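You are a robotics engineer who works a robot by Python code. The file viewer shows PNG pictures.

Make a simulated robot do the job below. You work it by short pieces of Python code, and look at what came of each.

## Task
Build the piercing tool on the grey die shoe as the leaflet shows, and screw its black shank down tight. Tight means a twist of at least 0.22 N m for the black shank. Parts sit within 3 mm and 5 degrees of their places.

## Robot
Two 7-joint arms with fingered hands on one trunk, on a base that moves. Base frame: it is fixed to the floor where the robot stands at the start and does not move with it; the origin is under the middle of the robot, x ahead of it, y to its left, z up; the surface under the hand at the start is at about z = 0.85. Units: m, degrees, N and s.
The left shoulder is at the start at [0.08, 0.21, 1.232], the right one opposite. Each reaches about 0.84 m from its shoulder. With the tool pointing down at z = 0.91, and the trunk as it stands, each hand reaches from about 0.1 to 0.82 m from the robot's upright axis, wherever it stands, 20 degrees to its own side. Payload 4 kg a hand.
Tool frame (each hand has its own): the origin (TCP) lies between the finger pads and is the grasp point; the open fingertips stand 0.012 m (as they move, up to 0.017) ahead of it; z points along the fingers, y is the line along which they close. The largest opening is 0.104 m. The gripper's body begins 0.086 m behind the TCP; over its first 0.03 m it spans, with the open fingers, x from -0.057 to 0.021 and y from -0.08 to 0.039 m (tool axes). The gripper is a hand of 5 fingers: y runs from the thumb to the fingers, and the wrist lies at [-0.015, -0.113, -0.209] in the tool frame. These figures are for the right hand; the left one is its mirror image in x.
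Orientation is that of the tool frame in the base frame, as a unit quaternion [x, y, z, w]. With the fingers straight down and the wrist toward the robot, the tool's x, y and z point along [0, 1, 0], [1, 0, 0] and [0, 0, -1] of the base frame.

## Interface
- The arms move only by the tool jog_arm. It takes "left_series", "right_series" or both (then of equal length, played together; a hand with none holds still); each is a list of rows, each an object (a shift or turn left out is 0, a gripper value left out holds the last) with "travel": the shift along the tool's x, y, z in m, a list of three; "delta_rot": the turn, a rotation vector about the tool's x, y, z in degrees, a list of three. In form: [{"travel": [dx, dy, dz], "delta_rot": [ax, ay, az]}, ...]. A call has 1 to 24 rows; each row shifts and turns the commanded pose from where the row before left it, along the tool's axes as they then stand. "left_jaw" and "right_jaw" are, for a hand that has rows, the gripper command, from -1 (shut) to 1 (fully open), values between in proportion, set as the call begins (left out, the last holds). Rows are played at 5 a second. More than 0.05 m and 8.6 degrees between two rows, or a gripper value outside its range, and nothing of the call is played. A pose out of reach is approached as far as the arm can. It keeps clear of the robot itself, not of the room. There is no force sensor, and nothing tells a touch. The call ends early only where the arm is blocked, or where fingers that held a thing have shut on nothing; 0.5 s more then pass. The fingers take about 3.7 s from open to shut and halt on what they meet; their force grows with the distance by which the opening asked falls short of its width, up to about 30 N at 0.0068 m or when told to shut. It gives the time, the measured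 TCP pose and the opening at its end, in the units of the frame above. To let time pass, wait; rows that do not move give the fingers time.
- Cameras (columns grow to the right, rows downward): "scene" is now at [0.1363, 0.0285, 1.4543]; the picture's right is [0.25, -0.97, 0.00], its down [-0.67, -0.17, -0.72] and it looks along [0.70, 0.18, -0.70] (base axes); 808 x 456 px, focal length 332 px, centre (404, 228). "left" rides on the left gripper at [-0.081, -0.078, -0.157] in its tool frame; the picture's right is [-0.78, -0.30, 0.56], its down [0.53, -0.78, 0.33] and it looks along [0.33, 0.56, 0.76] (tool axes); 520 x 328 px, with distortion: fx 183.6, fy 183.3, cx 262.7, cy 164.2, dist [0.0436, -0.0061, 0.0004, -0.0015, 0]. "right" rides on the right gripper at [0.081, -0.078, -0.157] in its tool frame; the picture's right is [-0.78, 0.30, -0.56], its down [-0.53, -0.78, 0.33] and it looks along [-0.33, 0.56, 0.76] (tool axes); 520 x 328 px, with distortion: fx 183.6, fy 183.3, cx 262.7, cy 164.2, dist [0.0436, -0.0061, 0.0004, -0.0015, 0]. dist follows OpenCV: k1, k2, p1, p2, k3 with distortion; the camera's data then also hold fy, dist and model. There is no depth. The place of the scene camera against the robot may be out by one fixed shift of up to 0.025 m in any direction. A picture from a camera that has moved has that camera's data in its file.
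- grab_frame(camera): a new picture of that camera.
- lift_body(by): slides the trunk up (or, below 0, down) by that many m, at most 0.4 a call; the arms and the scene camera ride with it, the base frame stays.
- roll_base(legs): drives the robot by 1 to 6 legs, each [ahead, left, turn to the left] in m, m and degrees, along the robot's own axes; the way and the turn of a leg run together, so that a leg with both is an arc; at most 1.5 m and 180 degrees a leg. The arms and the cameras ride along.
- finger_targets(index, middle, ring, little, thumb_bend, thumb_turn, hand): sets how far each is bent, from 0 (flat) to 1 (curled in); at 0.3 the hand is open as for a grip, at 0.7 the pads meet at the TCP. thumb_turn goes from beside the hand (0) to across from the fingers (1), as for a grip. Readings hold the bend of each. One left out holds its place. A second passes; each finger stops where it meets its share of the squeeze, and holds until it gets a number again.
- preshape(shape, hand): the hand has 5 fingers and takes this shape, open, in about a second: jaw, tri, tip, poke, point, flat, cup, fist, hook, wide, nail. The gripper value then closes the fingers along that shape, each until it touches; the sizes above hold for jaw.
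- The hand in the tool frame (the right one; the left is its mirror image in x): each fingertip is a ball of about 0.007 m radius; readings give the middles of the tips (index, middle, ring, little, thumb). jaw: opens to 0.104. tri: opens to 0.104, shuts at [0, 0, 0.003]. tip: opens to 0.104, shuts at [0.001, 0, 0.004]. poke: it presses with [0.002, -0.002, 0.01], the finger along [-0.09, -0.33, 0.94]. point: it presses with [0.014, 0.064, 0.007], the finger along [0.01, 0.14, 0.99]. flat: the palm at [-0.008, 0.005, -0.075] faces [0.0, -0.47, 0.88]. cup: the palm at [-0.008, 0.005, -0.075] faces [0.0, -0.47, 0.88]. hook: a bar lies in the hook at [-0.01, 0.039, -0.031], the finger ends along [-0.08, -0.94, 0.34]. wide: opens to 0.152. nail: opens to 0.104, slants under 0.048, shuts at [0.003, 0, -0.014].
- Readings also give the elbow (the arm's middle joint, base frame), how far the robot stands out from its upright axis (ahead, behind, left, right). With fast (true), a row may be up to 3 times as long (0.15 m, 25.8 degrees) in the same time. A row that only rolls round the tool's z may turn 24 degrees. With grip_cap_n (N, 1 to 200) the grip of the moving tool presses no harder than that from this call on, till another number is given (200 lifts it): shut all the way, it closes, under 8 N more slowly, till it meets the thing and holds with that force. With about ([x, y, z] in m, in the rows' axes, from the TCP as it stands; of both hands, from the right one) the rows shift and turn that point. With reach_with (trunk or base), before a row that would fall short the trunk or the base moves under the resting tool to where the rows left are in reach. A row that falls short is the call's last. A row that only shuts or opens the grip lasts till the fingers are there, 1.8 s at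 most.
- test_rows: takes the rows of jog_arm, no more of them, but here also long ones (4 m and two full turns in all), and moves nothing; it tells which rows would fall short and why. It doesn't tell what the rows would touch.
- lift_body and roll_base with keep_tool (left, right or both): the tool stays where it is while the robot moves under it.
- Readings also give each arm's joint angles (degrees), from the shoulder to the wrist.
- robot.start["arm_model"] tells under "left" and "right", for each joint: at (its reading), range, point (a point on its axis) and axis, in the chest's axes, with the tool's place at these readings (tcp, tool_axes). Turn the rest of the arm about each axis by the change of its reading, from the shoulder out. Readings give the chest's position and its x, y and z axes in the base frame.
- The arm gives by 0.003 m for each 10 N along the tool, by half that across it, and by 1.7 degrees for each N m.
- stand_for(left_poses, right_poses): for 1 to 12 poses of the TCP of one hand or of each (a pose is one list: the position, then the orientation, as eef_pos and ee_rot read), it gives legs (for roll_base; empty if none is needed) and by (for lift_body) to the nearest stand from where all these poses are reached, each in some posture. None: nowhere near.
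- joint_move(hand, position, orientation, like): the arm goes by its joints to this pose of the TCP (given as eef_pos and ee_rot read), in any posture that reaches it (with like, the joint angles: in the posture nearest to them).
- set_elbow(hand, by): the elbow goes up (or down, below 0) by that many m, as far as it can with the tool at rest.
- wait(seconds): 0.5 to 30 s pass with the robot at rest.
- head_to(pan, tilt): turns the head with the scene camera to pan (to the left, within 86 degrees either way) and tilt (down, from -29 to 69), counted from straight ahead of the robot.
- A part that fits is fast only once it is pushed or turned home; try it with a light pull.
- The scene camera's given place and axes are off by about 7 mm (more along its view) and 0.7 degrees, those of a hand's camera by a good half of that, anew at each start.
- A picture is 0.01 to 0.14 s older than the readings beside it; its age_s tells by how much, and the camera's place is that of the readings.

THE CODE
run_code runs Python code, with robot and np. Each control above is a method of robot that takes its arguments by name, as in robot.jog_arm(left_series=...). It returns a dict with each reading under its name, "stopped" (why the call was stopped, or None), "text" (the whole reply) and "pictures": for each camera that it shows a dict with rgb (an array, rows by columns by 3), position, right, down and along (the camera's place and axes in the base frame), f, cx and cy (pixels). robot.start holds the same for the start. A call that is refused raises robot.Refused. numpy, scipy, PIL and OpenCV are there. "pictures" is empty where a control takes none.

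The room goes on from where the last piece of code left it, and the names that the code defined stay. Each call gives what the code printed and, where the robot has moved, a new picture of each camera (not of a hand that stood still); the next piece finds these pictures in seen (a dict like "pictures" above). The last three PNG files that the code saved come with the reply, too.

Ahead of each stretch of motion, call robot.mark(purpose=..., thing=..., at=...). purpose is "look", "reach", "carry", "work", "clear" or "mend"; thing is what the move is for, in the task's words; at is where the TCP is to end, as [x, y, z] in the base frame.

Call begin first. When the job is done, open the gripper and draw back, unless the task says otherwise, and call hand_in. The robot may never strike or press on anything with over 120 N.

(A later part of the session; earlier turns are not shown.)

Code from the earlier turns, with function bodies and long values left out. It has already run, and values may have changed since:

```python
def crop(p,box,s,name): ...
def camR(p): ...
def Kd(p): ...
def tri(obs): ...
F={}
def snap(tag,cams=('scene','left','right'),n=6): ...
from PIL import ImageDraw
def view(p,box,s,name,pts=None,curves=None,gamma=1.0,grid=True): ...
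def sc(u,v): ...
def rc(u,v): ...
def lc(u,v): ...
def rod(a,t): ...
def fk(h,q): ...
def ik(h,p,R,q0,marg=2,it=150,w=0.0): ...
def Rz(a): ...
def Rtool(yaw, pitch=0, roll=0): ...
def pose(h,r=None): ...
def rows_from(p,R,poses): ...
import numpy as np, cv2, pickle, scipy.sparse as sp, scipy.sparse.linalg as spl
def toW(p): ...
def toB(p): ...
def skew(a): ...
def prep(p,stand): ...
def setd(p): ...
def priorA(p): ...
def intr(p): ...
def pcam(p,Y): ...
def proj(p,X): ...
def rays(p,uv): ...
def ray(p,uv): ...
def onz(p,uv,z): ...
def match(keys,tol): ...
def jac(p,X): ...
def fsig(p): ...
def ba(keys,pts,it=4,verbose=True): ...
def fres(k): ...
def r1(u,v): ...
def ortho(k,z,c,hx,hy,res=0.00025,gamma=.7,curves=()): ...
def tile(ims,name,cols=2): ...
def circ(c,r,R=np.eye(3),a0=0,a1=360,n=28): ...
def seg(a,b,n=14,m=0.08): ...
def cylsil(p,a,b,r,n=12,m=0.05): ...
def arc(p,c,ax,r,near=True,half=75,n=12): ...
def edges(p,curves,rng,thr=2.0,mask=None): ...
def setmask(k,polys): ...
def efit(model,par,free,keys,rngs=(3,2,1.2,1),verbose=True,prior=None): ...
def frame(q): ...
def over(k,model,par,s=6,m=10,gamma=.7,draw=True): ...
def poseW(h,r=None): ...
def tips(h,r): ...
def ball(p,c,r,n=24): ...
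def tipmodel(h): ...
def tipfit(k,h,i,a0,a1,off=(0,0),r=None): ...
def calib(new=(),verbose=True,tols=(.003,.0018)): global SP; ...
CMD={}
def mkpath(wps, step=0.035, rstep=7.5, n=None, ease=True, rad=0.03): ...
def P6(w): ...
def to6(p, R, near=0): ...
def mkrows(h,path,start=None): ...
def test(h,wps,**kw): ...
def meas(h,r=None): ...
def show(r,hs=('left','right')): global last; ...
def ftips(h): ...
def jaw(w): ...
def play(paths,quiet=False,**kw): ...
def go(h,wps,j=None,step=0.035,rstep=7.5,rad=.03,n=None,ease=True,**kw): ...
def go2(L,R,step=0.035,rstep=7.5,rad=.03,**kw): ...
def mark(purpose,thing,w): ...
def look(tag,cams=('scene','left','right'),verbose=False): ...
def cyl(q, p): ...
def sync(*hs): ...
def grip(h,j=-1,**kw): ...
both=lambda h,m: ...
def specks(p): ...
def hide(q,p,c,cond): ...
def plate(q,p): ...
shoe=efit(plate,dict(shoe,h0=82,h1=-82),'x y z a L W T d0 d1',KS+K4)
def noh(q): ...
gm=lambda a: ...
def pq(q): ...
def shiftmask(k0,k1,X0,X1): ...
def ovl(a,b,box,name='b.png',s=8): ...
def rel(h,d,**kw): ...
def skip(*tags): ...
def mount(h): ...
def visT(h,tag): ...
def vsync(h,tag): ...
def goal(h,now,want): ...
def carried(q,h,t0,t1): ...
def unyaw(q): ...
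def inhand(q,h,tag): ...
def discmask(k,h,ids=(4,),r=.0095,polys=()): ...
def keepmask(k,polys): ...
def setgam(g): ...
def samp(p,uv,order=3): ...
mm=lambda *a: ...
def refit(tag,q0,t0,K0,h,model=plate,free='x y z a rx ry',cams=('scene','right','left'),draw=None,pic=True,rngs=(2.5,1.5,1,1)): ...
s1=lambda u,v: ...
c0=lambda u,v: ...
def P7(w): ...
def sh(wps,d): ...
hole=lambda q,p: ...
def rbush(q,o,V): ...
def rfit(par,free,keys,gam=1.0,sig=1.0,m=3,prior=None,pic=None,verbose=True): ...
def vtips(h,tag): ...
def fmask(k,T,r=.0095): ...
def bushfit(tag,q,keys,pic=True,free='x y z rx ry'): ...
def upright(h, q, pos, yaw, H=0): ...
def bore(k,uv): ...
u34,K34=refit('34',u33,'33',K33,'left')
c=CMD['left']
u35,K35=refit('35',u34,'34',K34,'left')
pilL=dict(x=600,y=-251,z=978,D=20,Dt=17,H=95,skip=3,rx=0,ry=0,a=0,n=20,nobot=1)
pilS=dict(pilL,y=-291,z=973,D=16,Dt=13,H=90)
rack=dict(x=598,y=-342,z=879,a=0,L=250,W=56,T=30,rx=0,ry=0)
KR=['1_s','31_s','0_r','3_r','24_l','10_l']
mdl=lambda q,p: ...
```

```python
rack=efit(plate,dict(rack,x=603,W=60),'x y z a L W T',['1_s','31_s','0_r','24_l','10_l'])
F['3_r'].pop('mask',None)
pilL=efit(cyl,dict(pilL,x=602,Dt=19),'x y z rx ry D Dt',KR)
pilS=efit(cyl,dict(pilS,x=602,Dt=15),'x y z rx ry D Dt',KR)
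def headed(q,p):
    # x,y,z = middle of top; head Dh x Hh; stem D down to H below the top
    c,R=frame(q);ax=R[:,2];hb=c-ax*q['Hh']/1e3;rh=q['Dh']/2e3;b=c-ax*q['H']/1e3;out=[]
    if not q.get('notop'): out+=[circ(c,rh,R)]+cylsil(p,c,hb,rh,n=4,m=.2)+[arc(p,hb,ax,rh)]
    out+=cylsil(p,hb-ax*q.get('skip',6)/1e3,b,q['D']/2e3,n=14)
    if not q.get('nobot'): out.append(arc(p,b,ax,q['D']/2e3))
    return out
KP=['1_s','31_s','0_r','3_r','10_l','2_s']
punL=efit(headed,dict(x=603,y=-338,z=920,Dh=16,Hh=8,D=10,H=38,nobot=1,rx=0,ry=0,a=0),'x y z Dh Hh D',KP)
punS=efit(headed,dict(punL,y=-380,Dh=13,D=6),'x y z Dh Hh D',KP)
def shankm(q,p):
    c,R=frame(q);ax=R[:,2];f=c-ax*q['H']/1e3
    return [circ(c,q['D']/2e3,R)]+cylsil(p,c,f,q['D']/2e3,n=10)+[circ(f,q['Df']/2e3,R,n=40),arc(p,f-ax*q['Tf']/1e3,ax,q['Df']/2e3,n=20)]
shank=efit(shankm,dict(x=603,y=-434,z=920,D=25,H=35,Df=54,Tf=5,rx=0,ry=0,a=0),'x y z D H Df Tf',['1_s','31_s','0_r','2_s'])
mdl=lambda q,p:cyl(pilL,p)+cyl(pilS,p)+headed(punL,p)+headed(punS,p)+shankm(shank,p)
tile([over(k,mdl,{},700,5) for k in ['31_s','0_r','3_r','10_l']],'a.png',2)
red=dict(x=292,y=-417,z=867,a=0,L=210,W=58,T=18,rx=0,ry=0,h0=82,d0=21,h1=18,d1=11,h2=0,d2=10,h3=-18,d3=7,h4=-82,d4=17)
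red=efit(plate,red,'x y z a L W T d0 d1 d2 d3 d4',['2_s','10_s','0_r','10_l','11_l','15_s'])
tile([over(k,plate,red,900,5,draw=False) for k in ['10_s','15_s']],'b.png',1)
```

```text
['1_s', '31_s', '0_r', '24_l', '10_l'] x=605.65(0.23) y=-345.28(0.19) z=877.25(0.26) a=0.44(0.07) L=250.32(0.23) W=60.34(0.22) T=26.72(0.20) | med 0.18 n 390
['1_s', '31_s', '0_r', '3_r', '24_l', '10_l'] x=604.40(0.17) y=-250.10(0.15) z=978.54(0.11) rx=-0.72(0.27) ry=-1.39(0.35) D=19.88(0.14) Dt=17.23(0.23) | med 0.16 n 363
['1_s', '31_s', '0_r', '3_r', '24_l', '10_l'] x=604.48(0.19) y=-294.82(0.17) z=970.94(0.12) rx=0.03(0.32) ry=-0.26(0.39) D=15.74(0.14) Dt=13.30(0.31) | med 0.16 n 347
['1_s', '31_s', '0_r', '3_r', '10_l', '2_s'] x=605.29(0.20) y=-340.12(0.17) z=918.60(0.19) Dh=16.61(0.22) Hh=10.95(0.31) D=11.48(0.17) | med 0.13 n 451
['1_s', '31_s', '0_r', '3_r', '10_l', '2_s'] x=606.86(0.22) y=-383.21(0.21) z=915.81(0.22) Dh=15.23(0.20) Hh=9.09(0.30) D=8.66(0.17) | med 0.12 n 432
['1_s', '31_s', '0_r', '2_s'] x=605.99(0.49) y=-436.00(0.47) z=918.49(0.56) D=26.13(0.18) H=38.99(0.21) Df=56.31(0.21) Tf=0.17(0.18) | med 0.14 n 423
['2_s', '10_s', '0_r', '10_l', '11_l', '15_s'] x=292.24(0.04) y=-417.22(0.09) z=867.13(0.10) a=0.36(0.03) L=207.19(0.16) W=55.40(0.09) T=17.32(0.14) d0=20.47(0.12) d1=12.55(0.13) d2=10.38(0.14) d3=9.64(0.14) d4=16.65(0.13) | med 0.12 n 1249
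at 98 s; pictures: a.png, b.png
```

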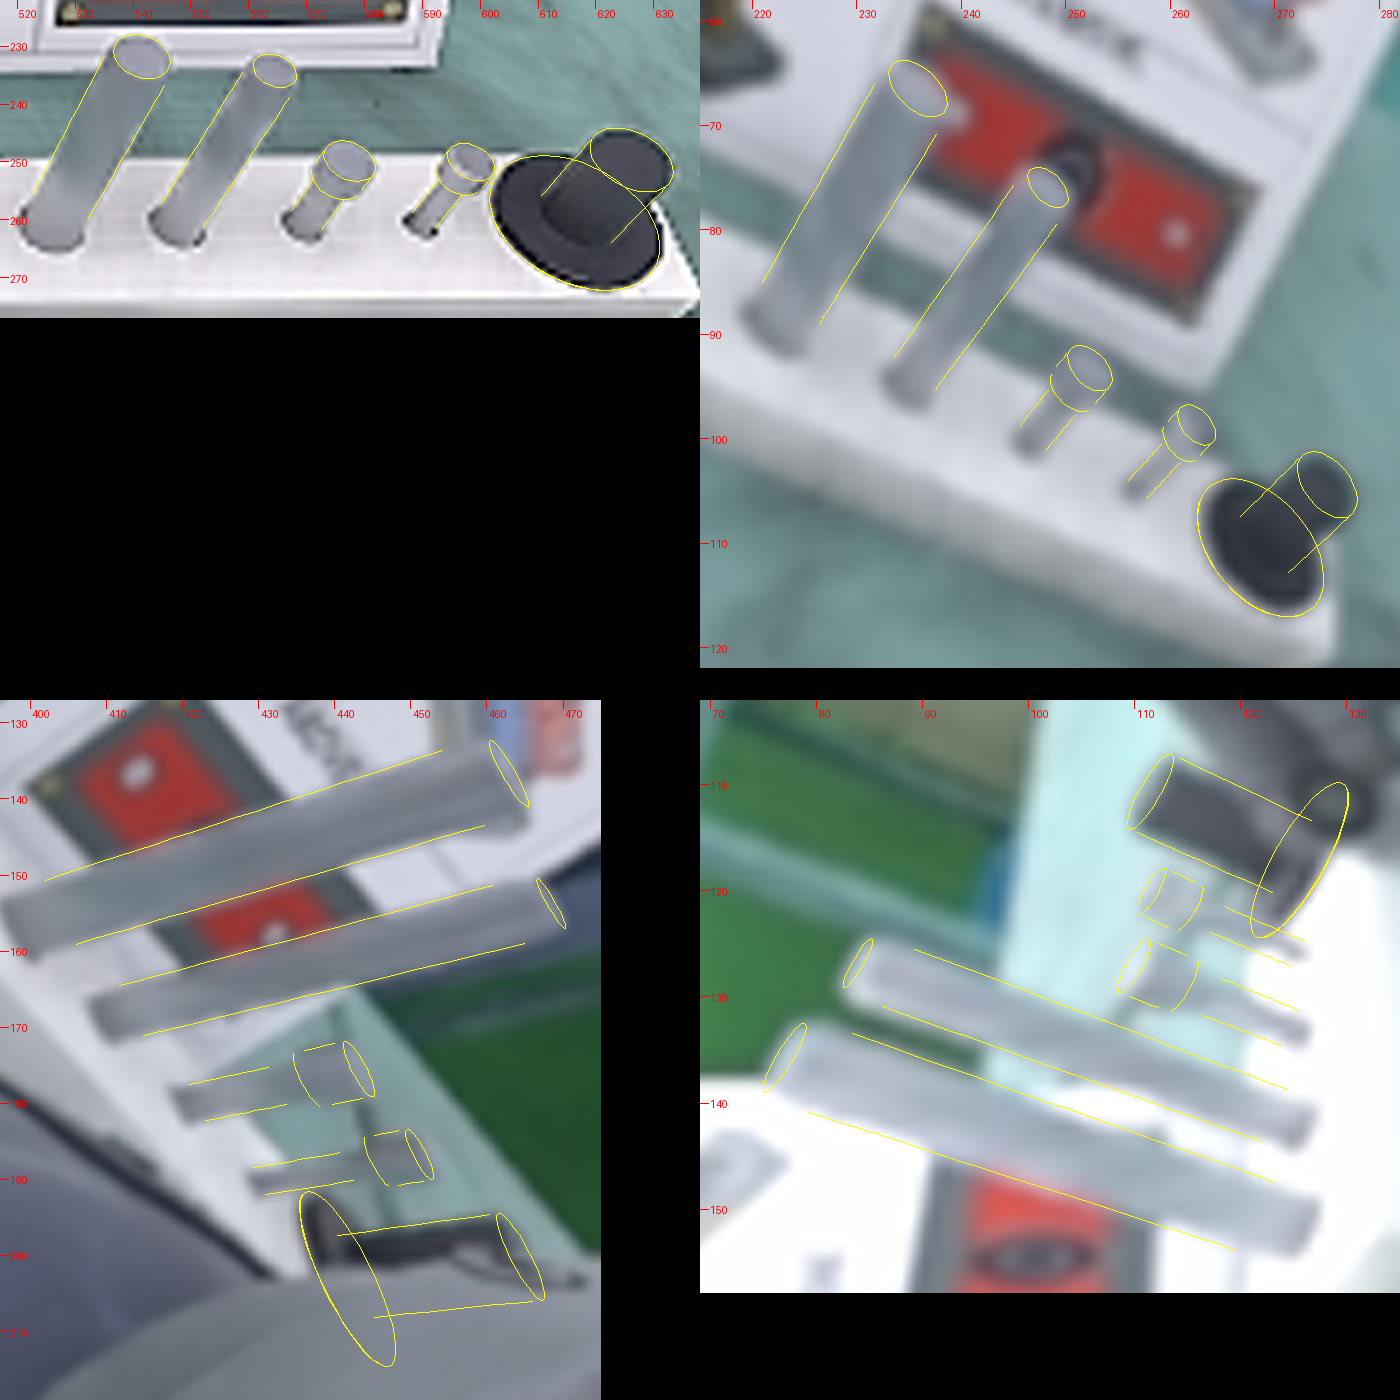

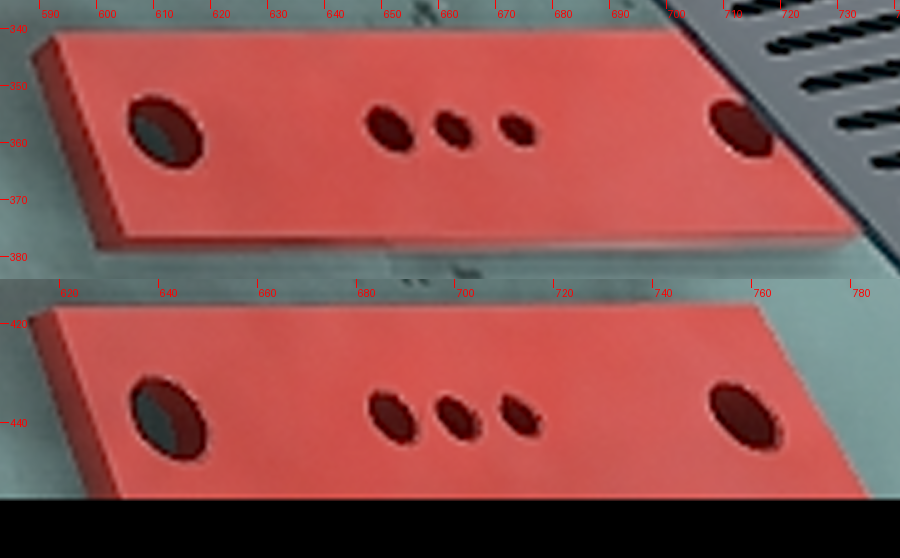

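```python
vsync('right','36')
test('right',[[.5,-.255,1.01,40],[.6035,-.251,1.005,38],[.6035,-.251,.957,38],[.6035,-.251,1.03,38],[.433,.08,1.03,105],[.433,.08,.95,105]],rad=.001)
mark('clear','blue stripper plate',[.44,.29,.93])
rel('left',[0,0,3.5],n=3,j=jaw(.074)); sync('left')
mark('reach','thick guide pillar',[.6035,-.251,.957])
go2([[.433,-.001,.955,-178],[.43,.18,.965,-110],[.44,.29,.93,-62]],[[.48,-.256,1.005,40],[.6035,-.251,1.005,38]],left_jaw=jaw(.055),right_jaw=jaw(.038),rstep=8.3)
skip('36_r','36_s','33_s','33_r')
look('37'); vsync('right','37'); ftips('right')
tile([over('37_r',lambda q,p:cyl(pilL,p)+cyl(pilS,p),{},800,20),over('37_l',plate,shoe,800)],'a.png')
```

```text
vis right [ 410.62 -257.3   930.61   42.02   -0.23    0.17]
right hand would fall short: row 16, 17, 18, 19, 20, 21, 22 (row 16: the arm would meet the other arm; short by 0.019 m and 3.0 degrees; the last pose is in reach with the trunk moved by -0.2 m; with reach_with the robot looks for a place from which the rows are in reach)
stopped: None t 98.9 chest [ 0.1109 -0.0043  1.2732]
left [ 433.9   -0.7  905.3 -180.1    0.     1. ] err [ 1.16  0.61  0.29 -0.08 -0.01 -0.05] w 75.6 tri q [9.3, 60.3, -86.0, 76.2, 94.7, -100.2, -111.5] el [0.44 0.27 1.12]
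  * left joints allow a turn about the tool's z of : [90.0, -330.0]
stopped: None t 103.4 chest [ 0.1106 -0.0015  1.2727]
left [438.8 290.1 929.1 -61.9   0.3  -0.2] err [-1.22  0.13 -0.9   0.07  0.27 -0.25] w 53.8 tri q [106.6, 52.6, -97.7, 109.9, 84.3, -76.5, -60.1] el [0.1  0.44 1.09]
right [ 602.9 -250.5 1005.    38.2   -0.    -0.3] err [-0.62  0.53  0.    0.2  -0.05 -0.25] w 37.3 tri q [69.3, 88.3, -100.9, 99.2, 93.2, -42.8, -11.4] el [ 0.28 -0.5   1.27]
  * left joints allow a turn about the tool's z of : [170.0, 0.0]
  * right joints allow a turn about the tool's z of : [170.0, -160.0]
37_s (955, 0.12) [ 0.1   0.13 -0.02 -0.   -0.    0.01]
37_l (127, 0.14) [ 0.03  0.05 -0.73  0.02 -0.06  0.01]
37_r (164, 0.15) [-0.07  0.27 -0.15  0.07  0.02 -0.09]
vis right [ 603.34 -251.16 1004.96   38.22    0.04   -0.29]
tips [[9.6, 25.5, 4.2], [-9.4, 26.8, 4.4], [-25.3, -7.0, -56.1], [-35.7, -8.1, -61.5], [-0.1, -27.4, 3.6]] [0.56, 0.55, 0.95, 0.96, 0.56, 1.0]
at 103 s; pictures: scene, right, left, a.png
```

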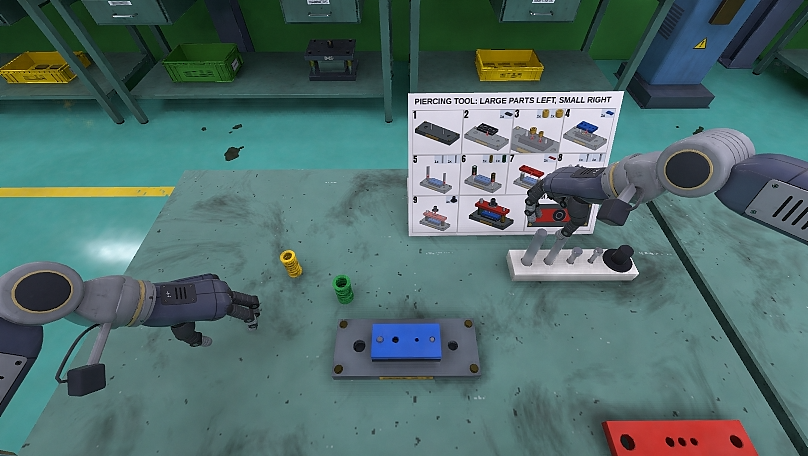

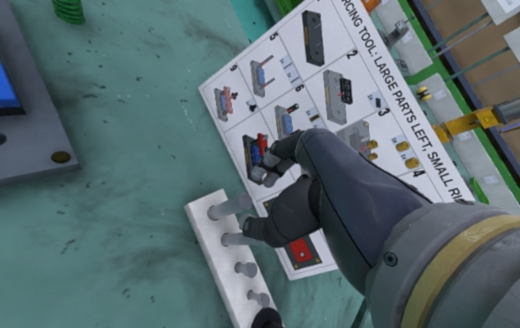

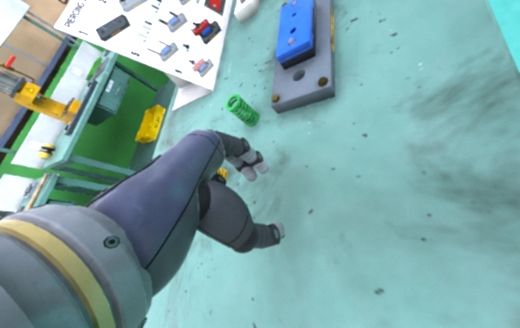

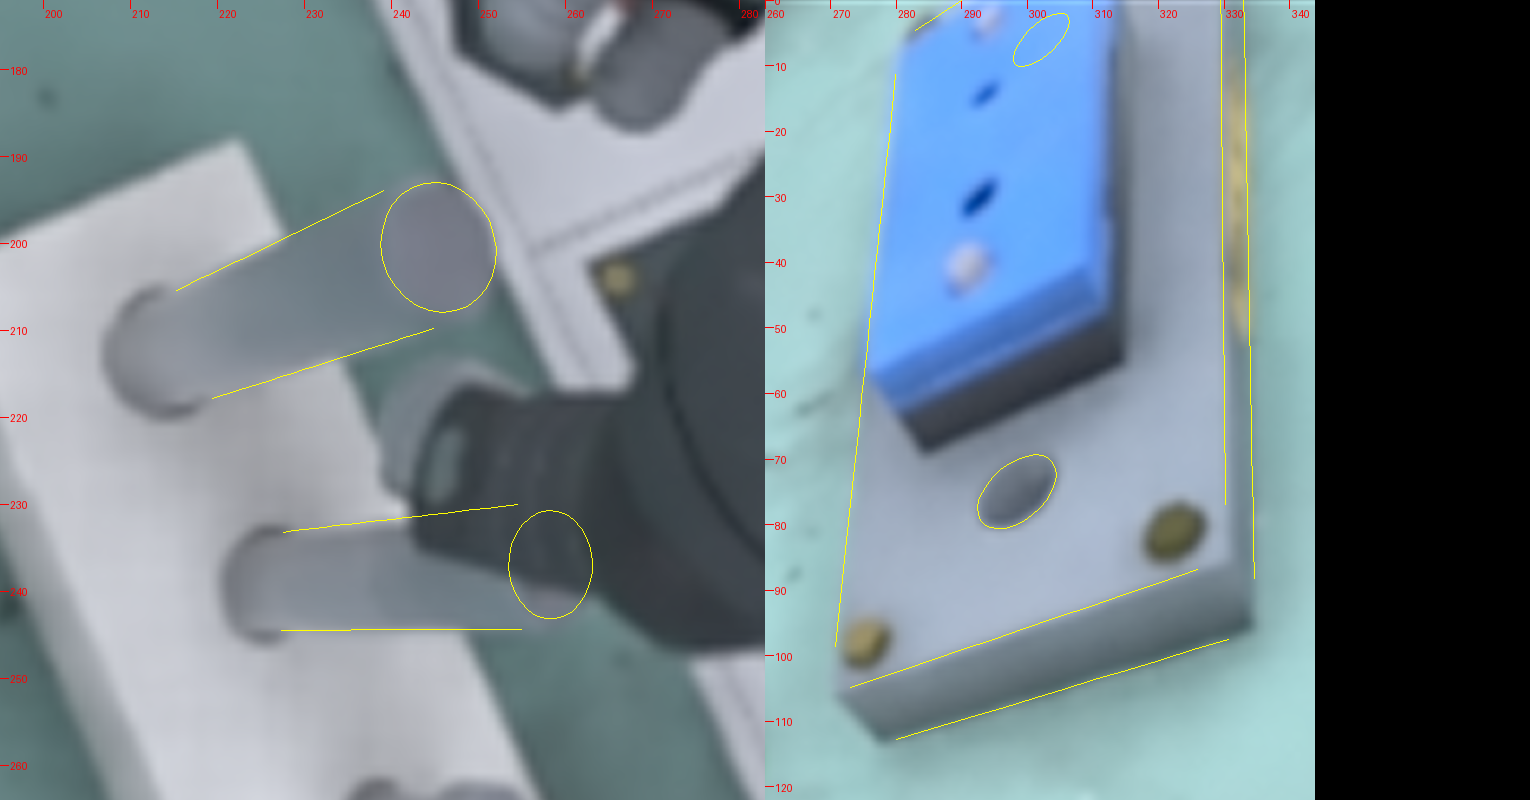

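```python
setmask('37_r',[[(237,213),(270,213),(270,245),(240,236)]])
pilL=efit(cyl,pilL,'x y z rx ry',KR+['37_r']); pilS=efit(cyl,pilS,'x y z rx ry',KR+['37_r'])
punL=efit(headed,punL,'x y z rx ry Dh Hh D',KP+['37_r']); punS=efit(headed,punS,'x y z rx ry Dh Hh D',KP+['37_r'])
shoe=efit(plate,shoe,'x y z a L W T d0 d1 h0 h1',['1_r','2_s','15_s','37_s','37_l','15_r','4_r','33_l','20_l','17_l','10_r'])
c,R=frame(shoe); HL=(c+R[:,1]*.082)*1e3; HR=(c-R[:,1]*.082)*1e3; print(HL,HR)
c,R=frame(pilL); gp=c-R[:,2]*.025-Rz(38)@[.001,0,0]+[0,0,.0037]
go('right',[[*gp,38]],step=.018)
grip('right',-1,grip_cap_n=20)
look('38',('right',)); vsync('right','38')
tile([over('38_r',cyl,pilL,800,20)],'a.png')
```

```text
['1_s', '31_s', '0_r', '3_r', '24_l', '10_l', '37_r'] x=604.41(0.13) y=-250.42(0.11) z=978.48(0.12) rx=-0.19(0.15) ry=-0.93(0.21) | med 0.17 n 427
['1_s', '31_s', '0_r', '3_r', '24_l', '10_l', '37_r'] x=604.57(0.19) y=-295.06(0.15) z=970.74(0.12) rx=-0.36(0.27) ry=-0.74(0.38) | med 0.16 n 381
['1_s', '31_s', '0_r', '3_r', '10_l', '2_s', '37_r'] x=606.78(0.19) y=-341.70(0.16) z=916.44(0.18) rx=6.05(0.56) ry=6.60(0.63) Dh=17.69(0.17) Hh=9.62(0.24) D=11.47(0.15) | med 0.14 n 520
['1_s', '31_s', '0_r', '3_r', '10_l', '2_s', '37_r'] x=607.31(0.15) y=-384.01(0.15) z=916.63(0.16) rx=5.88(0.55) ry=6.08(0.62) Dh=14.32(0.16) Hh=10.72(0.22) D=8.56(0.16) | med 0.12 n 525
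['1_r', '2_s', '15_s', '37_s', '37_l', '15_r', '4_r', '33_l', '20_l', '17_l', '10_r'] x=432.95(0.02) y=-1.70(0.04) z=874.39(0.05) a=0.41(0.02) L=249.35(0.10) W=99.58(0.05) T=25.36(0.18) d0=21.36(0.07) d1=17.41(0.06) h0=82.18(0.07) h1=-81.99(0.06) | med 0.12 n 1409
[432.3675  80.2951 874.3895] [433.5358 -83.7007 874.3895]
stopped: None t 104.7 chest [ 0.1106 -0.0016  1.2732]
right [ 603.7 -250.5  956.5   37.7    0.    -0.1] err [-0.29  0.64 -0.68 -0.28  0.03 -0.11] w 37.3 tri q [68.2, 83.0, -106.3, 96.6, 87.7, -38.1, -11.2] el [ 0.28 -0.5   1.24]
  * right joints allow a turn about the tool's z of : [0.0, -160.0]
stopped: None t 106.4 chest [ 0.1107 -0.0015  1.2732]
right [ 604.  -250.6  956.1   37.7    0.    -0.1] err [-0.01  0.53 -1.08 -0.28  0.03 -0.11] w 9.5 tri q [68.2, 83.0, -106.3, 96.5, 87.6, -38.1, -11.2] el [ 0.28 -0.5   1.24]
  * right joints allow a turn about the tool's z of : [0.0, -160.0]
tips [[9.0, 10.8, 4.5], [-9.1, 12.2, 4.6], [-25.8, -6.8, -60.6], [-36.0, -6.6, -66.2], [-0.7, -14.4, 3.1]] [0.67, 0.66, 0.99, 0.99, 0.65, 1.0]
38_r (153, 0.15) [-0.26  1.56 -1.02 -0.03  0.03  0.06]
vis right [ 604.26 -250.34  956.95   37.71    0.03   -0.13]
at 106 s; pictures: scene, right, a.png
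```

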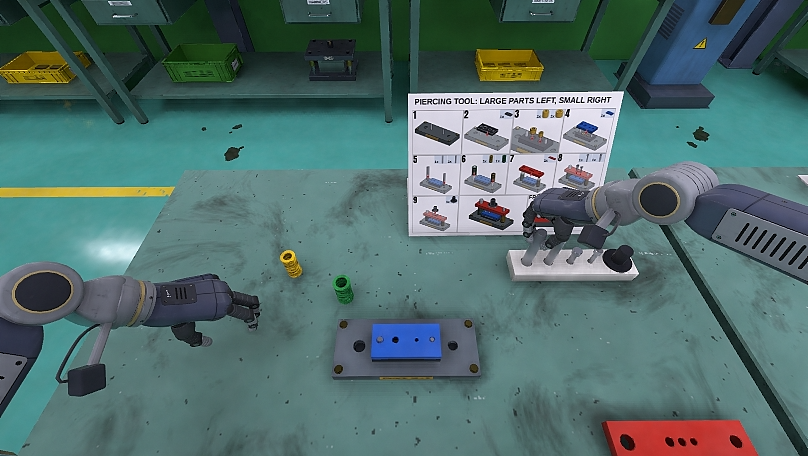

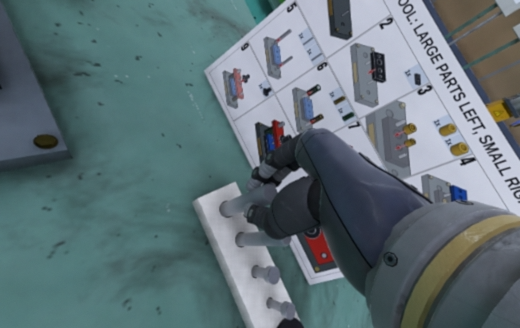

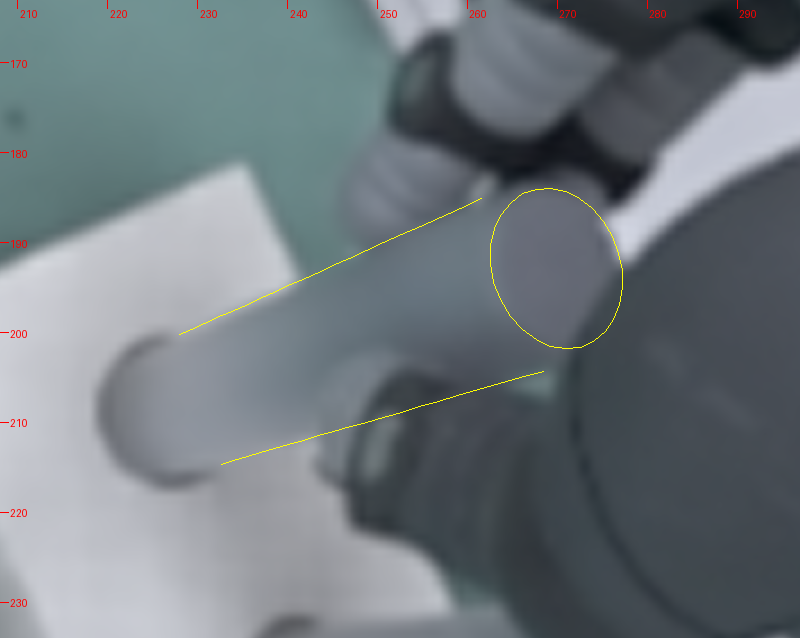

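```python
c=CMD['right']; mark('carry','thick guide pillar',[HL[0]/1e3,HL[1]/1e3,.957])
go('right',[c+mm(-.3,0,82),[HL[0]/1e3,HL[1]/1e3,1.04,105],[HL[0]/1e3,HL[1]/1e3,.989,105]],step=.03,rad=[.035,.02]); ftips('right')
look('39'); vsync('right','39')
p39=unyaw(carried(dict(pilL,H=125,nobot=0),'right','38','39')); pq(p39)
K39=['39_s','39_r','39_l']
tile([over(k,lambda q,p:cyl(q,p)+hole(dict(x=HL[0],y=HL[1],z=HL[2],d=21),p),p39,650,12) for k in K39],'a.png',3)
```

```text
stopped: None t 111.2 chest [ 0.1111 -0.0002  1.2735]
right [432.2  78.6 990.5 105.3   0.7   0.1] err [-0.18 -1.69  1.5   0.3   0.65  0.15] w 8.0 tri q [19.3, 82.7, -99.9, 102.1, 98.1, -47.7, -29.0] el [ 0.46 -0.33  1.24]
  * right joints allow a turn about the tool's z of : [170.0, -160.0]
tips [[9.0, 10.8, 4.5], [-10.4, 12.2, 5.2], [-25.4, -3.5, -66.0], [-37.3, -5.4, -71.2], [0.5, -14.0, 2.7]] [0.68, 0.66, 1.0, 1.0, 0.65, 1.0]
39_s (905, 0.13) [ 0.08  0.14 -0.03  0.   -0.    0.  ]
39_l (130, 0.17) [-0.53 -0.6   1.33 -0.02 -0.07  0.03]
39_r (126, 0.15) [-0.59  1.02  0.14 -0.02  0.02  0.05]
vis right [431.84  78.39 990.42 105.28   0.62   0.14]
{'x': 432.11, 'y': 78.39, 'z': 1011.97, 'a': 0.0, 'rx': 1.29, 'ry': -0.11}
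at 111 s; pictures: scene, right, a.png
```

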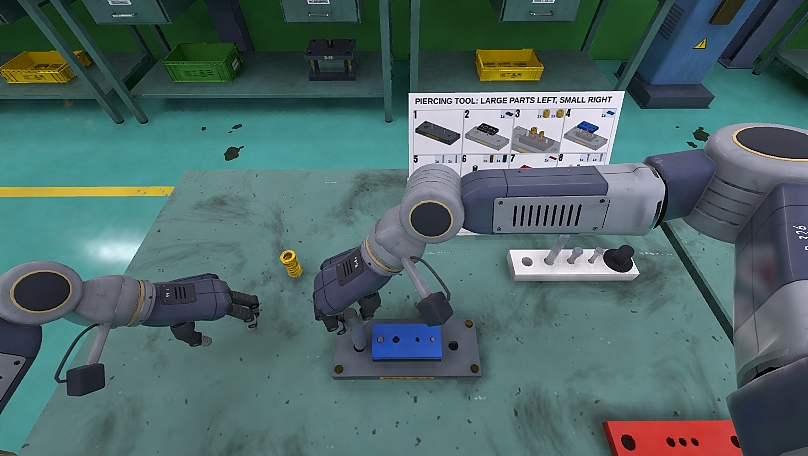

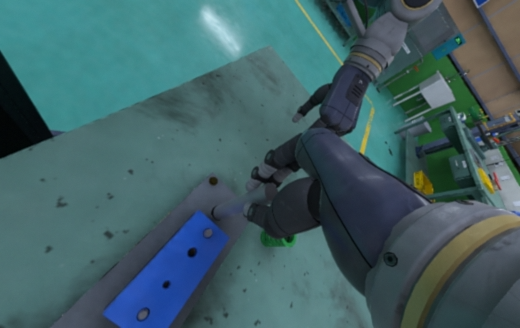

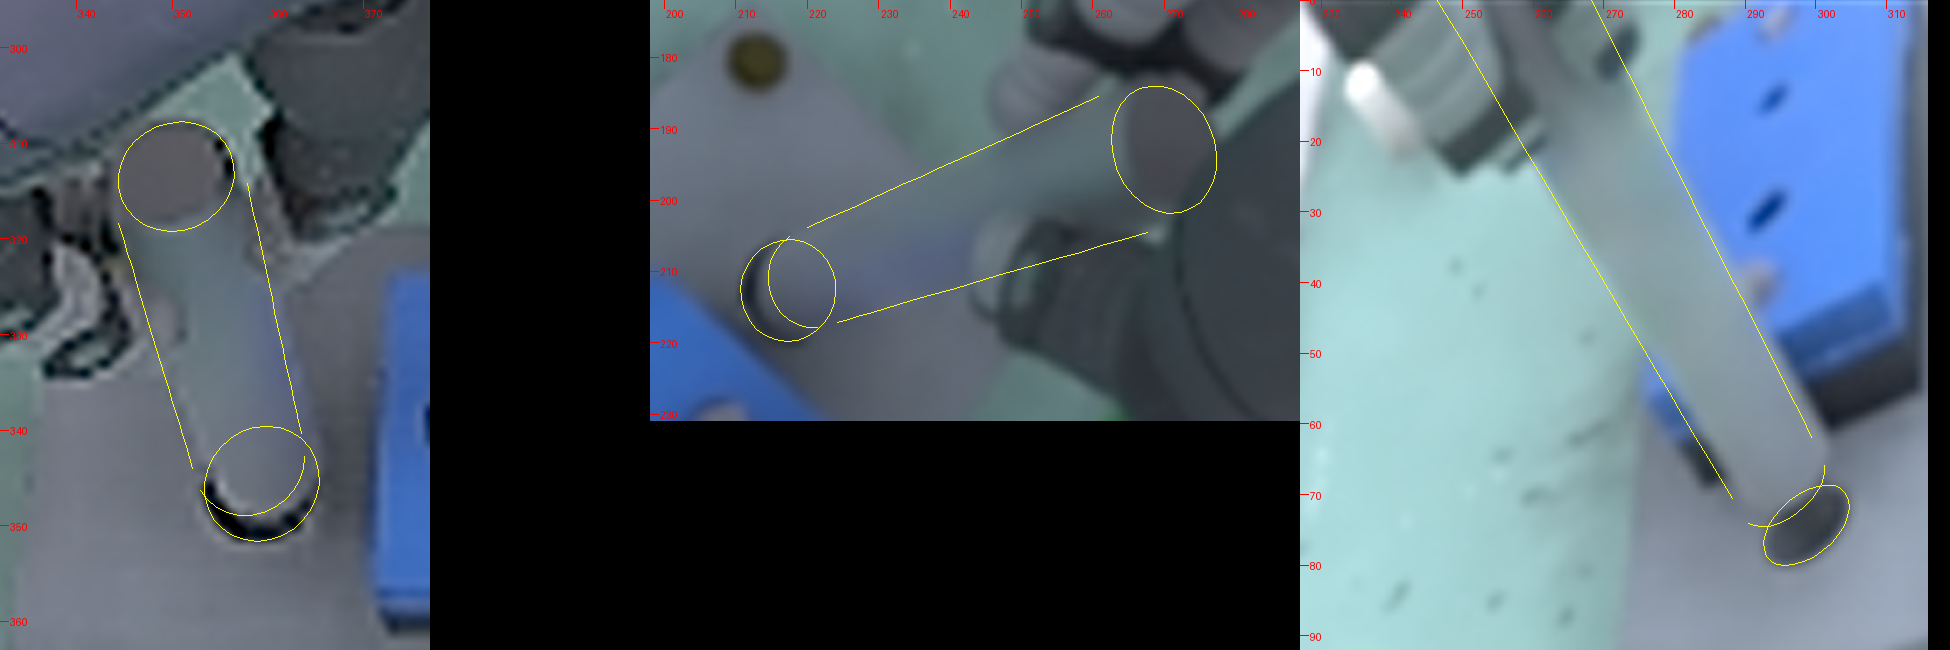

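```python
TH_R=[[(240,205),(246,199),(256,199),(272,204),(272,240),(240,230)],[(243,178),(262,178),(260,190),(243,196)],[(272,194),(282,186),(290,210),(268,210)]]
setmask('39_r',TH_R); setmask('39_l',[[(230,0),(280,0),(276,14),(262,27),(230,27)]]); setmask('39_s',[[(335,312),(346,318),(349,334),(335,336)],[(356,315),(366,315),(366,324),(357,324)]])
def bot(q):
    c,R=frame(q); return np.round((c-R[:,2]*q['H']/1e3)*1e3,2)
p39=efit(cyl,dict(p39,n=40,rx=.3,Dt=17.3),'x y z rx ry H',K39,rngs=(2.5,1.5,1,1)); print(bot(p39))
for ks in (K39[:2],K39[1:],K39[::2]): print(bot(efit(cyl,p39,'x y z rx ry',ks,rngs=(1.5,1,1))))
def enh(k,model,q,size=600,m=8,draw=True,extra=None):
    p=F[k];cu=[proj(p,c) for c in model(q,p)];a=np.vstack(cu);lo=np.maximum(a.min(0)-m,0).astype(int);hi=np.minimum(a.max(0)+m,p['img'].shape[1::-1]).astype(int)
    w=p['img'][lo[1]:hi[1],lo[0]:hi[0]];l,h=np.percentile(w,[3,93]);im=np.clip((p['img']-l)/(h-l),0,1)*255
    o=view(dict(img=im,rgb=None),(lo[0],lo[1],hi[0],hi[1]),size/max(hi-lo),None)
    if draw:
        d=ImageDraw.Draw(o);s=size/max(hi-lo)
        for c in cu:
            for u,v in c[::2]: d.ellipse([(u-lo[0])*s-1,(v-lo[1])*s-1,(u-lo[0])*s+1,(v-lo[1])*s+1],fill='red')
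    return o
tile([enh(k,cyl,p39,650) for k in K39],'a.png',3)
```

```text
['39_s', '39_r', '39_l'] x=432.82(0.16) y=79.83(0.22) z=1012.45(0.39) rx=-0.86(0.13) ry=0.66(0.11) H=123.82(0.52) | med 0.17 n 211
[431.39  77.98 888.65]
['39_s', '39_r'] x=431.99(0.24) y=79.11(0.26) z=1014.14(0.44) rx=-0.65(0.12) ry=0.44(0.10) | med 0.14 n 148
[431.04  77.72 890.33]
['39_r', '39_l'] x=432.27(0.18) y=80.97(0.25) z=1012.15(0.26) rx=-1.27(0.15) ry=0.42(0.12) | med 0.19 n 127
[431.35  78.22 888.36]
['39_s', '39_l'] x=433.18(0.19) y=79.90(0.24) z=1011.76(0.29) rx=-0.94(0.15) ry=0.79(0.12) | med 0.18 n 151
[431.47  77.86 887.97]
at 111 s; pictures: a.png
```

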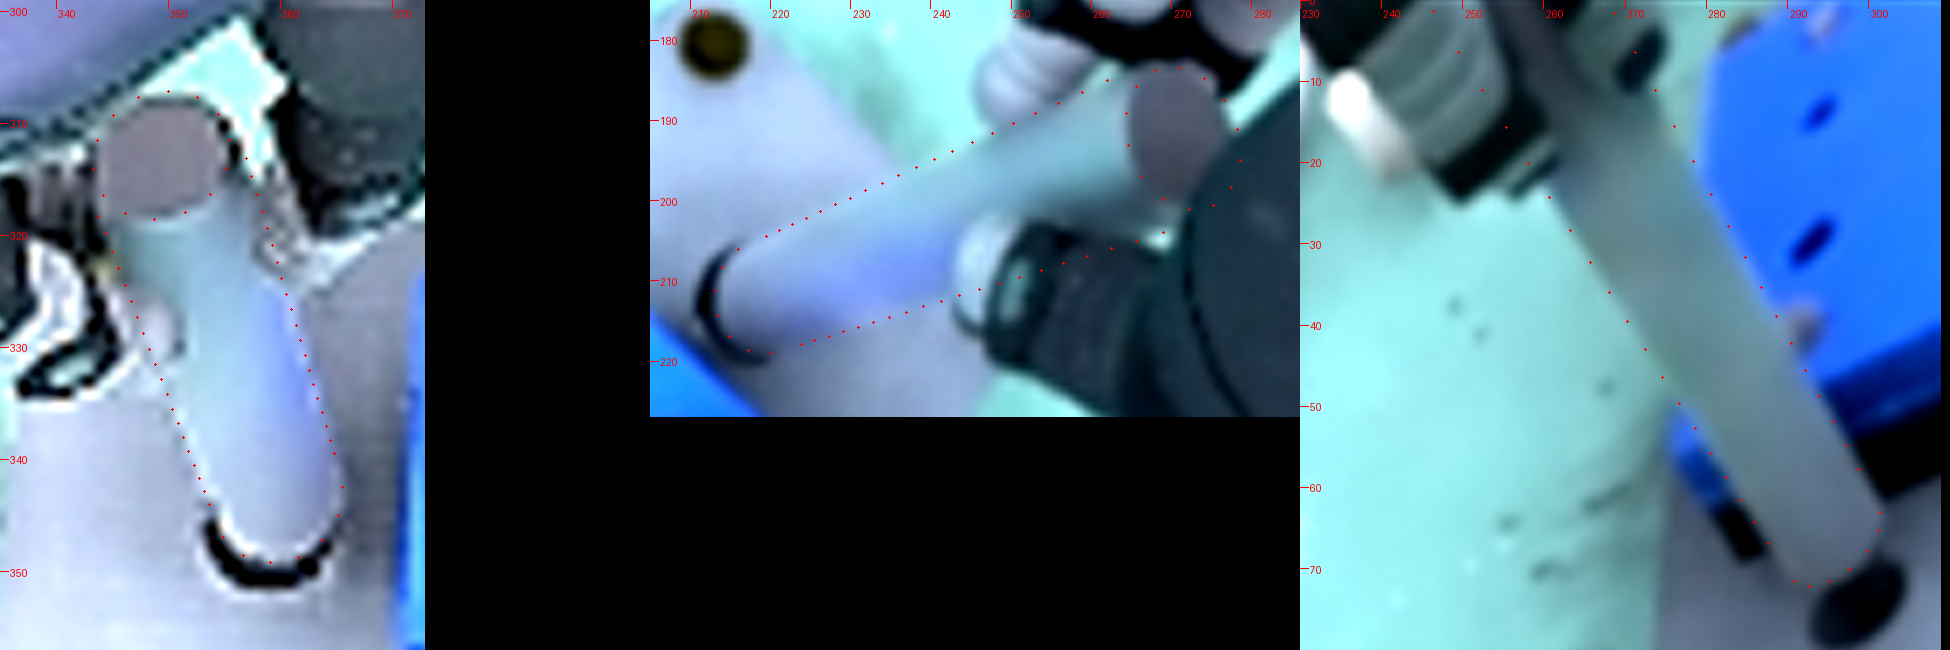

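```python
g=upright('right',p39,(HL[0],HL[1],p39['z']-10.5),CMD['right'][3]); print(g-CMD['right'])
go('right',[g],n=4,ease=False)
skip('38','37_l')
p40,K40=refit('40',p39,'39',K39,'right',cyl,'x y z rx ry',pic=False,rngs=(2,1.5,1,1)); print(bot(p40),HL); vsync('right','40')
tile([enh(k,cyl,p40,500) for k in K40],'a.png',3)
```

```text
[-0.0002  0.0008 -0.0105  0.      0.6513 -0.8637]
stopped: None t 112.3 chest [ 0.1112 -0.0003  1.2735]
right [430.9  80.5 981.4 105.3   0.7  -0.8] err [-0.77  1.31  1.51  0.03 -0.58 -0.11] w 7.9 tri q [19.2, 81.7, -101.1, 102.2, 95.9, -46.2, -28.7] el [ 0.46 -0.33  1.23]
  * right joints allow a turn about the tool's z of : [170.0, -160.0]
40_s (936, 0.11) [ 0.19  0.08  0.03  0.    0.   -0.  ]
40_r (136, 0.13) [-0.06  0.5   0.04  0.09 -0.03  0.09]
40_l (127, 0.13) [-0.32 -0.47  1.23 -0.03 -0.07  0.01]
{'x': 432.53, 'y': 81.17, 'z': 1003.8, 'a': 0.0, 'rx': -0.52, 'ry': -0.19}
['40_s', '40_r', '40_l'] x=432.16(0.17) y=80.91(0.15) z=1003.88(0.21) rx=-0.41(0.09) ry=-0.18(0.10) | med 0.16 n 214
[432.55  80.02 880.06] [432.3675  80.2951 874.3895]
vis right [431.76  79.77 981.64 105.31   0.71  -0.76]
at 112 s; pictures: scene, right, a.png
```

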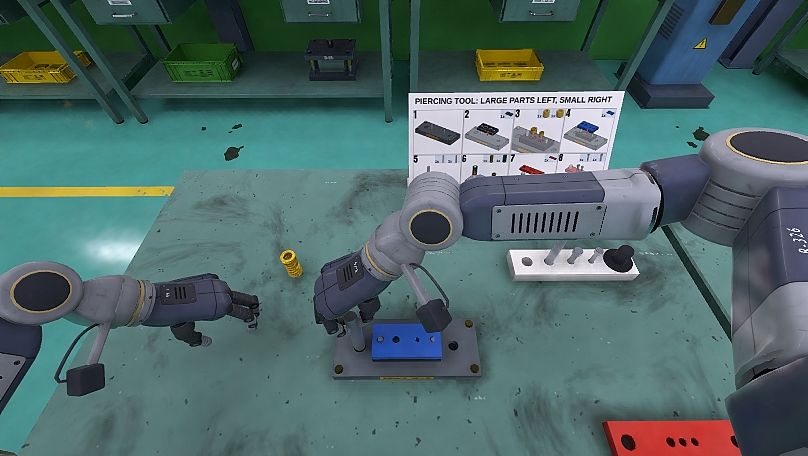

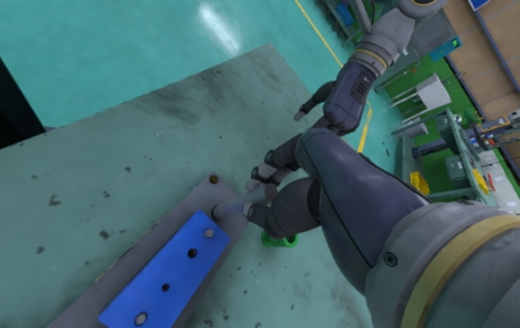

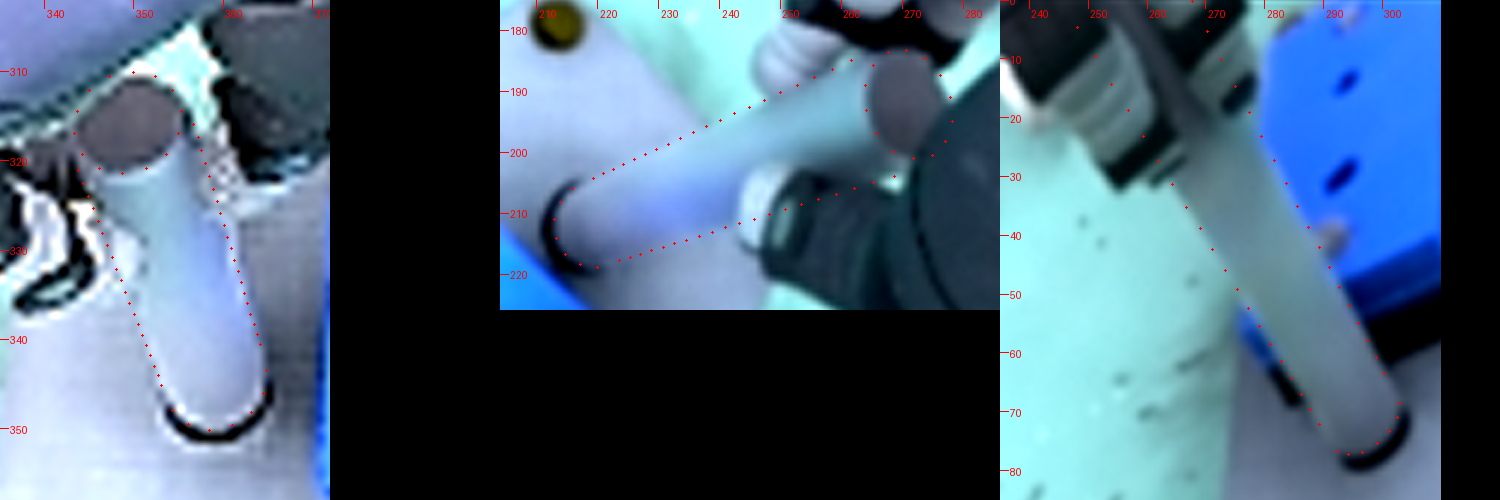

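```python
rel('right',[-.1,.2,-15],n=6)
skip('39')
p41,K41=refit('41',dict(p40,H=112,nobot=1),'40',K40,'right',cyl,'x y z rx ry',pic=False,rngs=(2,1.5,1,1)); print(bot(p41),HL); vsync('right','41')
```

```text
stopped: None t 114.0 chest [ 0.1112 -0.0002  1.2735]
right [432.1  80.4 966.9 105.3   0.7  -0.8] err [ 0.44  0.38  0.26 -0.   -0.01 -0.07] w 7.9 tri q [19.2, 79.8, -102.6, 101.3, 94.4, -45.1, -29.6] el [ 0.46 -0.33  1.23]
  * right joints allow a turn about the tool's z of : [170.0, -160.0]
41_s (934, 0.11) [ 0.18  0.18  0.02  0.    0.   -0.  ]
41_r (123, 0.12) [ 0.46  0.24  1.19  0.03 -0.09  0.05]
41_l (126, 0.13) [-0.38 -0.43  1.29 -0.02 -0.06  0.01]
{'x': 432.65, 'y': 80.71, 'z': 988.96, 'a': 0.0, 'rx': -0.41, 'ry': -0.18}
['41_s', '41_r', '41_l'] x=433.31(0.14) y=80.87(0.12) z=987.92(0.14) rx=-0.29(0.11) ry=0.46(0.10) | med 0.14 n 167
[432.41  80.3  875.93] [432.3675  80.2951 874.3895]
vis right [432.11  79.7  966.58 105.3    0.71  -0.75]
at 114 s; pictures: scene, right
```

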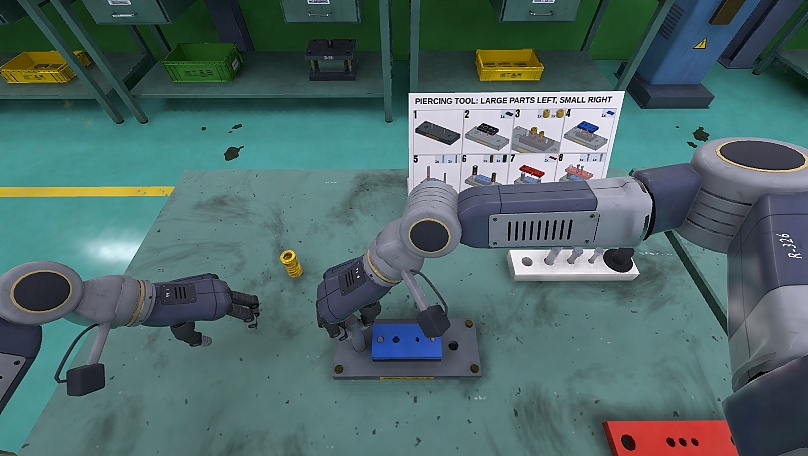

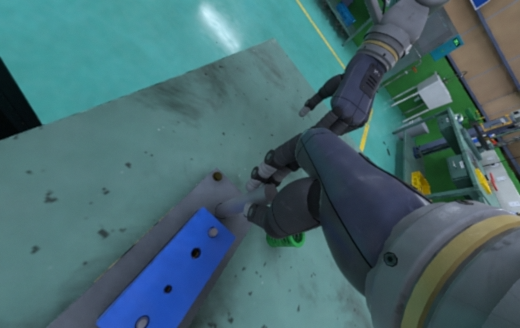

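```python
mark('work','thick guide pillar',CMD['right']+mm(0,0,-11))
rel('right',[-.4,-.3,-14.5],n=5); ftips('right')
skip('40')
p42,K42=refit('42',dict(p41,H=100),'41',K41,'right',cyl,'x y z rx ry',pic=False,rngs=(2,1.5,1,1)); print(bot(p42),to6(*visT('right','42')))
tile([enh(k,cyl,p42,500) for k in K42],'a.png',3)
```

```text
stopped: None t 115.3 chest [ 0.1105 -0.0005  1.2735]
right [431.2  79.4 955.3 105.3   0.9  -0.9] err [-0.51  0.01  3.22  0.01  0.2  -0.15] w 8.1 tri q [19.3, 78.1, -103.7, 100.5, 93.1, -44.2, -30.4] el [ 0.46 -0.32  1.21]
  * right joints allow a turn about the tool's z of : [170.0, -160.0]
tips [[9.0, 9.5, 4.9], [-8.9, 11.8, 3.6], [-25.4, -3.5, -66.0], [-37.3, -5.4, -71.2], [0.2, -14.5, 3.6]] [0.68, 0.66, 1.0, 1.0, 0.65, 1.0]
42_s (928, 0.12) [ 0.13  0.17  0.04 -0.    0.   -0.  ]
42_r (119, 0.12) [-0.69  1.23  0.35  0.03  0.02 -0.04]
42_l (128, 0.14) [-0.41 -0.51  1.35 -0.02 -0.06  0.01]
{'x': 432.54, 'y': 80.77, 'z': 976.58, 'a': 0.0, 'rx': -0.06, 'ry': 0.43}
['42_s', '42_r', '42_l'] x=432.42(0.14) y=80.96(0.14) z=977.33(0.17) rx=-0.36(0.15) ry=0.10(0.12) | med 0.15 n 158
[432.24  80.33 877.33] [  0.4314   0.0796   0.9552 105.2697   0.9377  -0.8462]
at 115 s; pictures: scene, right, a.png
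```

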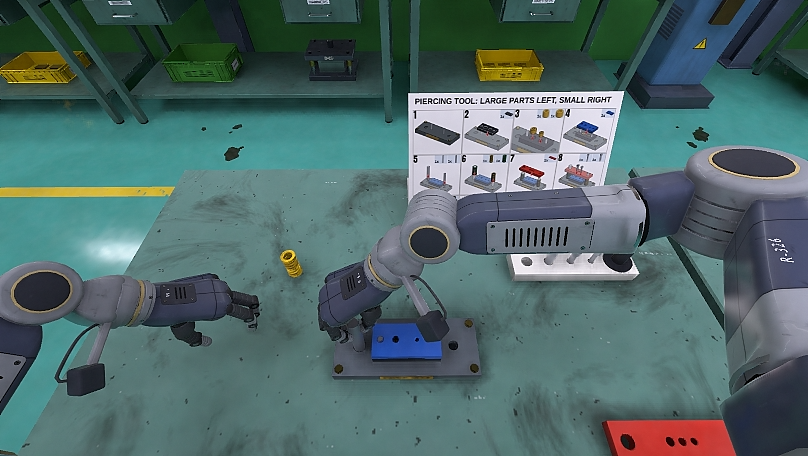

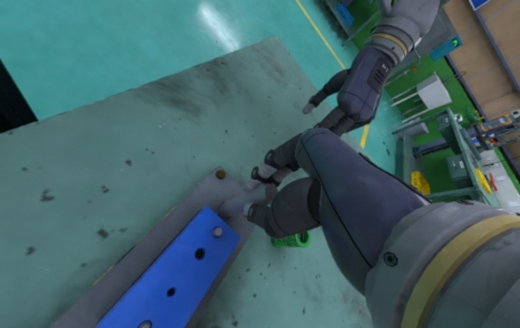

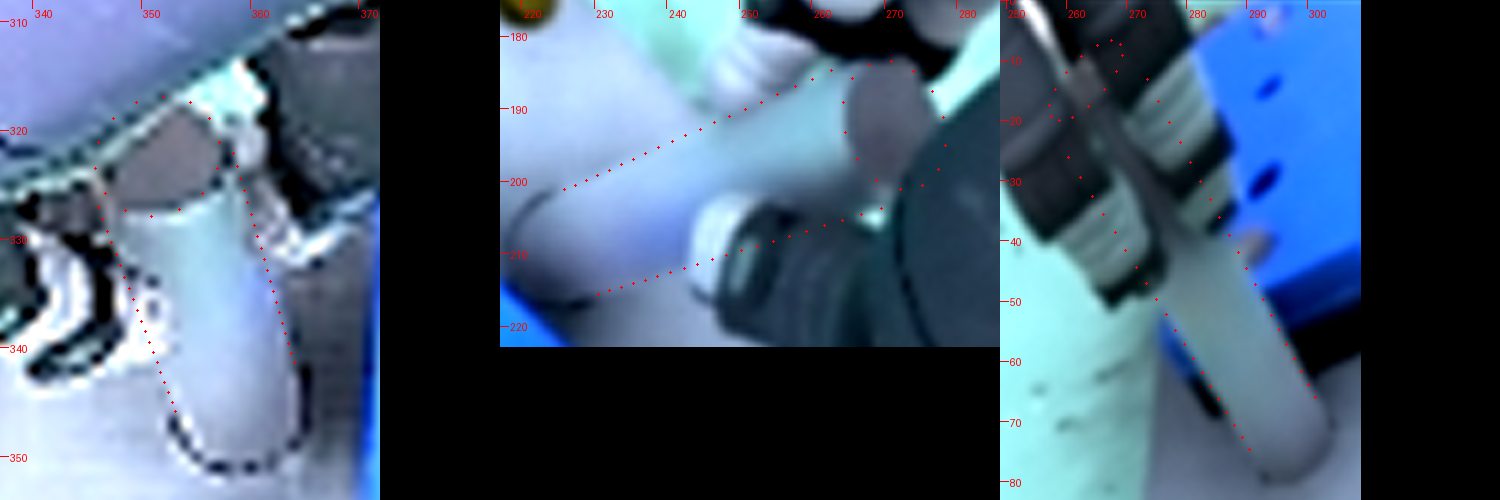

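```python
rel('right',[0,0,-4.5],n=2)
skip('41')
p43,K43=refit('43',p42,'42',K42,'right',cyl,'x y z rx ry',pic=False,rngs=(2,1.5,1,1)); print(bot(p43),to6(*visT('right','43')))
```

```text
stopped: None t 116.0 chest [ 0.11   -0.0008  1.2735]
right [430.9  80.1 954.8 105.2   1.   -0.9] err [-0.8   0.65  7.22 -0.1   0.31 -0.19] w 8.2 tri q [19.2, 77.9, -103.7, 100.4, 92.9, -44.0, -30.4] el [ 0.46 -0.32  1.22]
  * right joints allow a turn about the tool's z of : [170.0, -160.0]
43_s (919, 0.11) [ 0.09  0.12  0.04  0.   -0.    0.  ]
43_r (118, 0.13) [-0.49 -0.02 -0.19  0.05  0.05 -0.01]
43_l (121, 0.15) [ 0.46  0.6  -0.41  0.07 -0.03  0.02]
{'x': 432.1, 'y': 81.51, 'z': 976.9, 'a': 0.0, 'rx': -0.25, 'ry': 0.05}
['43_s', '43_r', '43_l'] x=431.69(0.18) y=81.42(0.12) z=977.61(0.12) rx=-0.46(0.13) ry=-0.21(0.14) | med 0.13 n 157
[432.07  80.61 877.61] [  0.4312   0.0802   0.955  105.2383   1.0287  -0.9558]
at 116 s; pictures: scene
```

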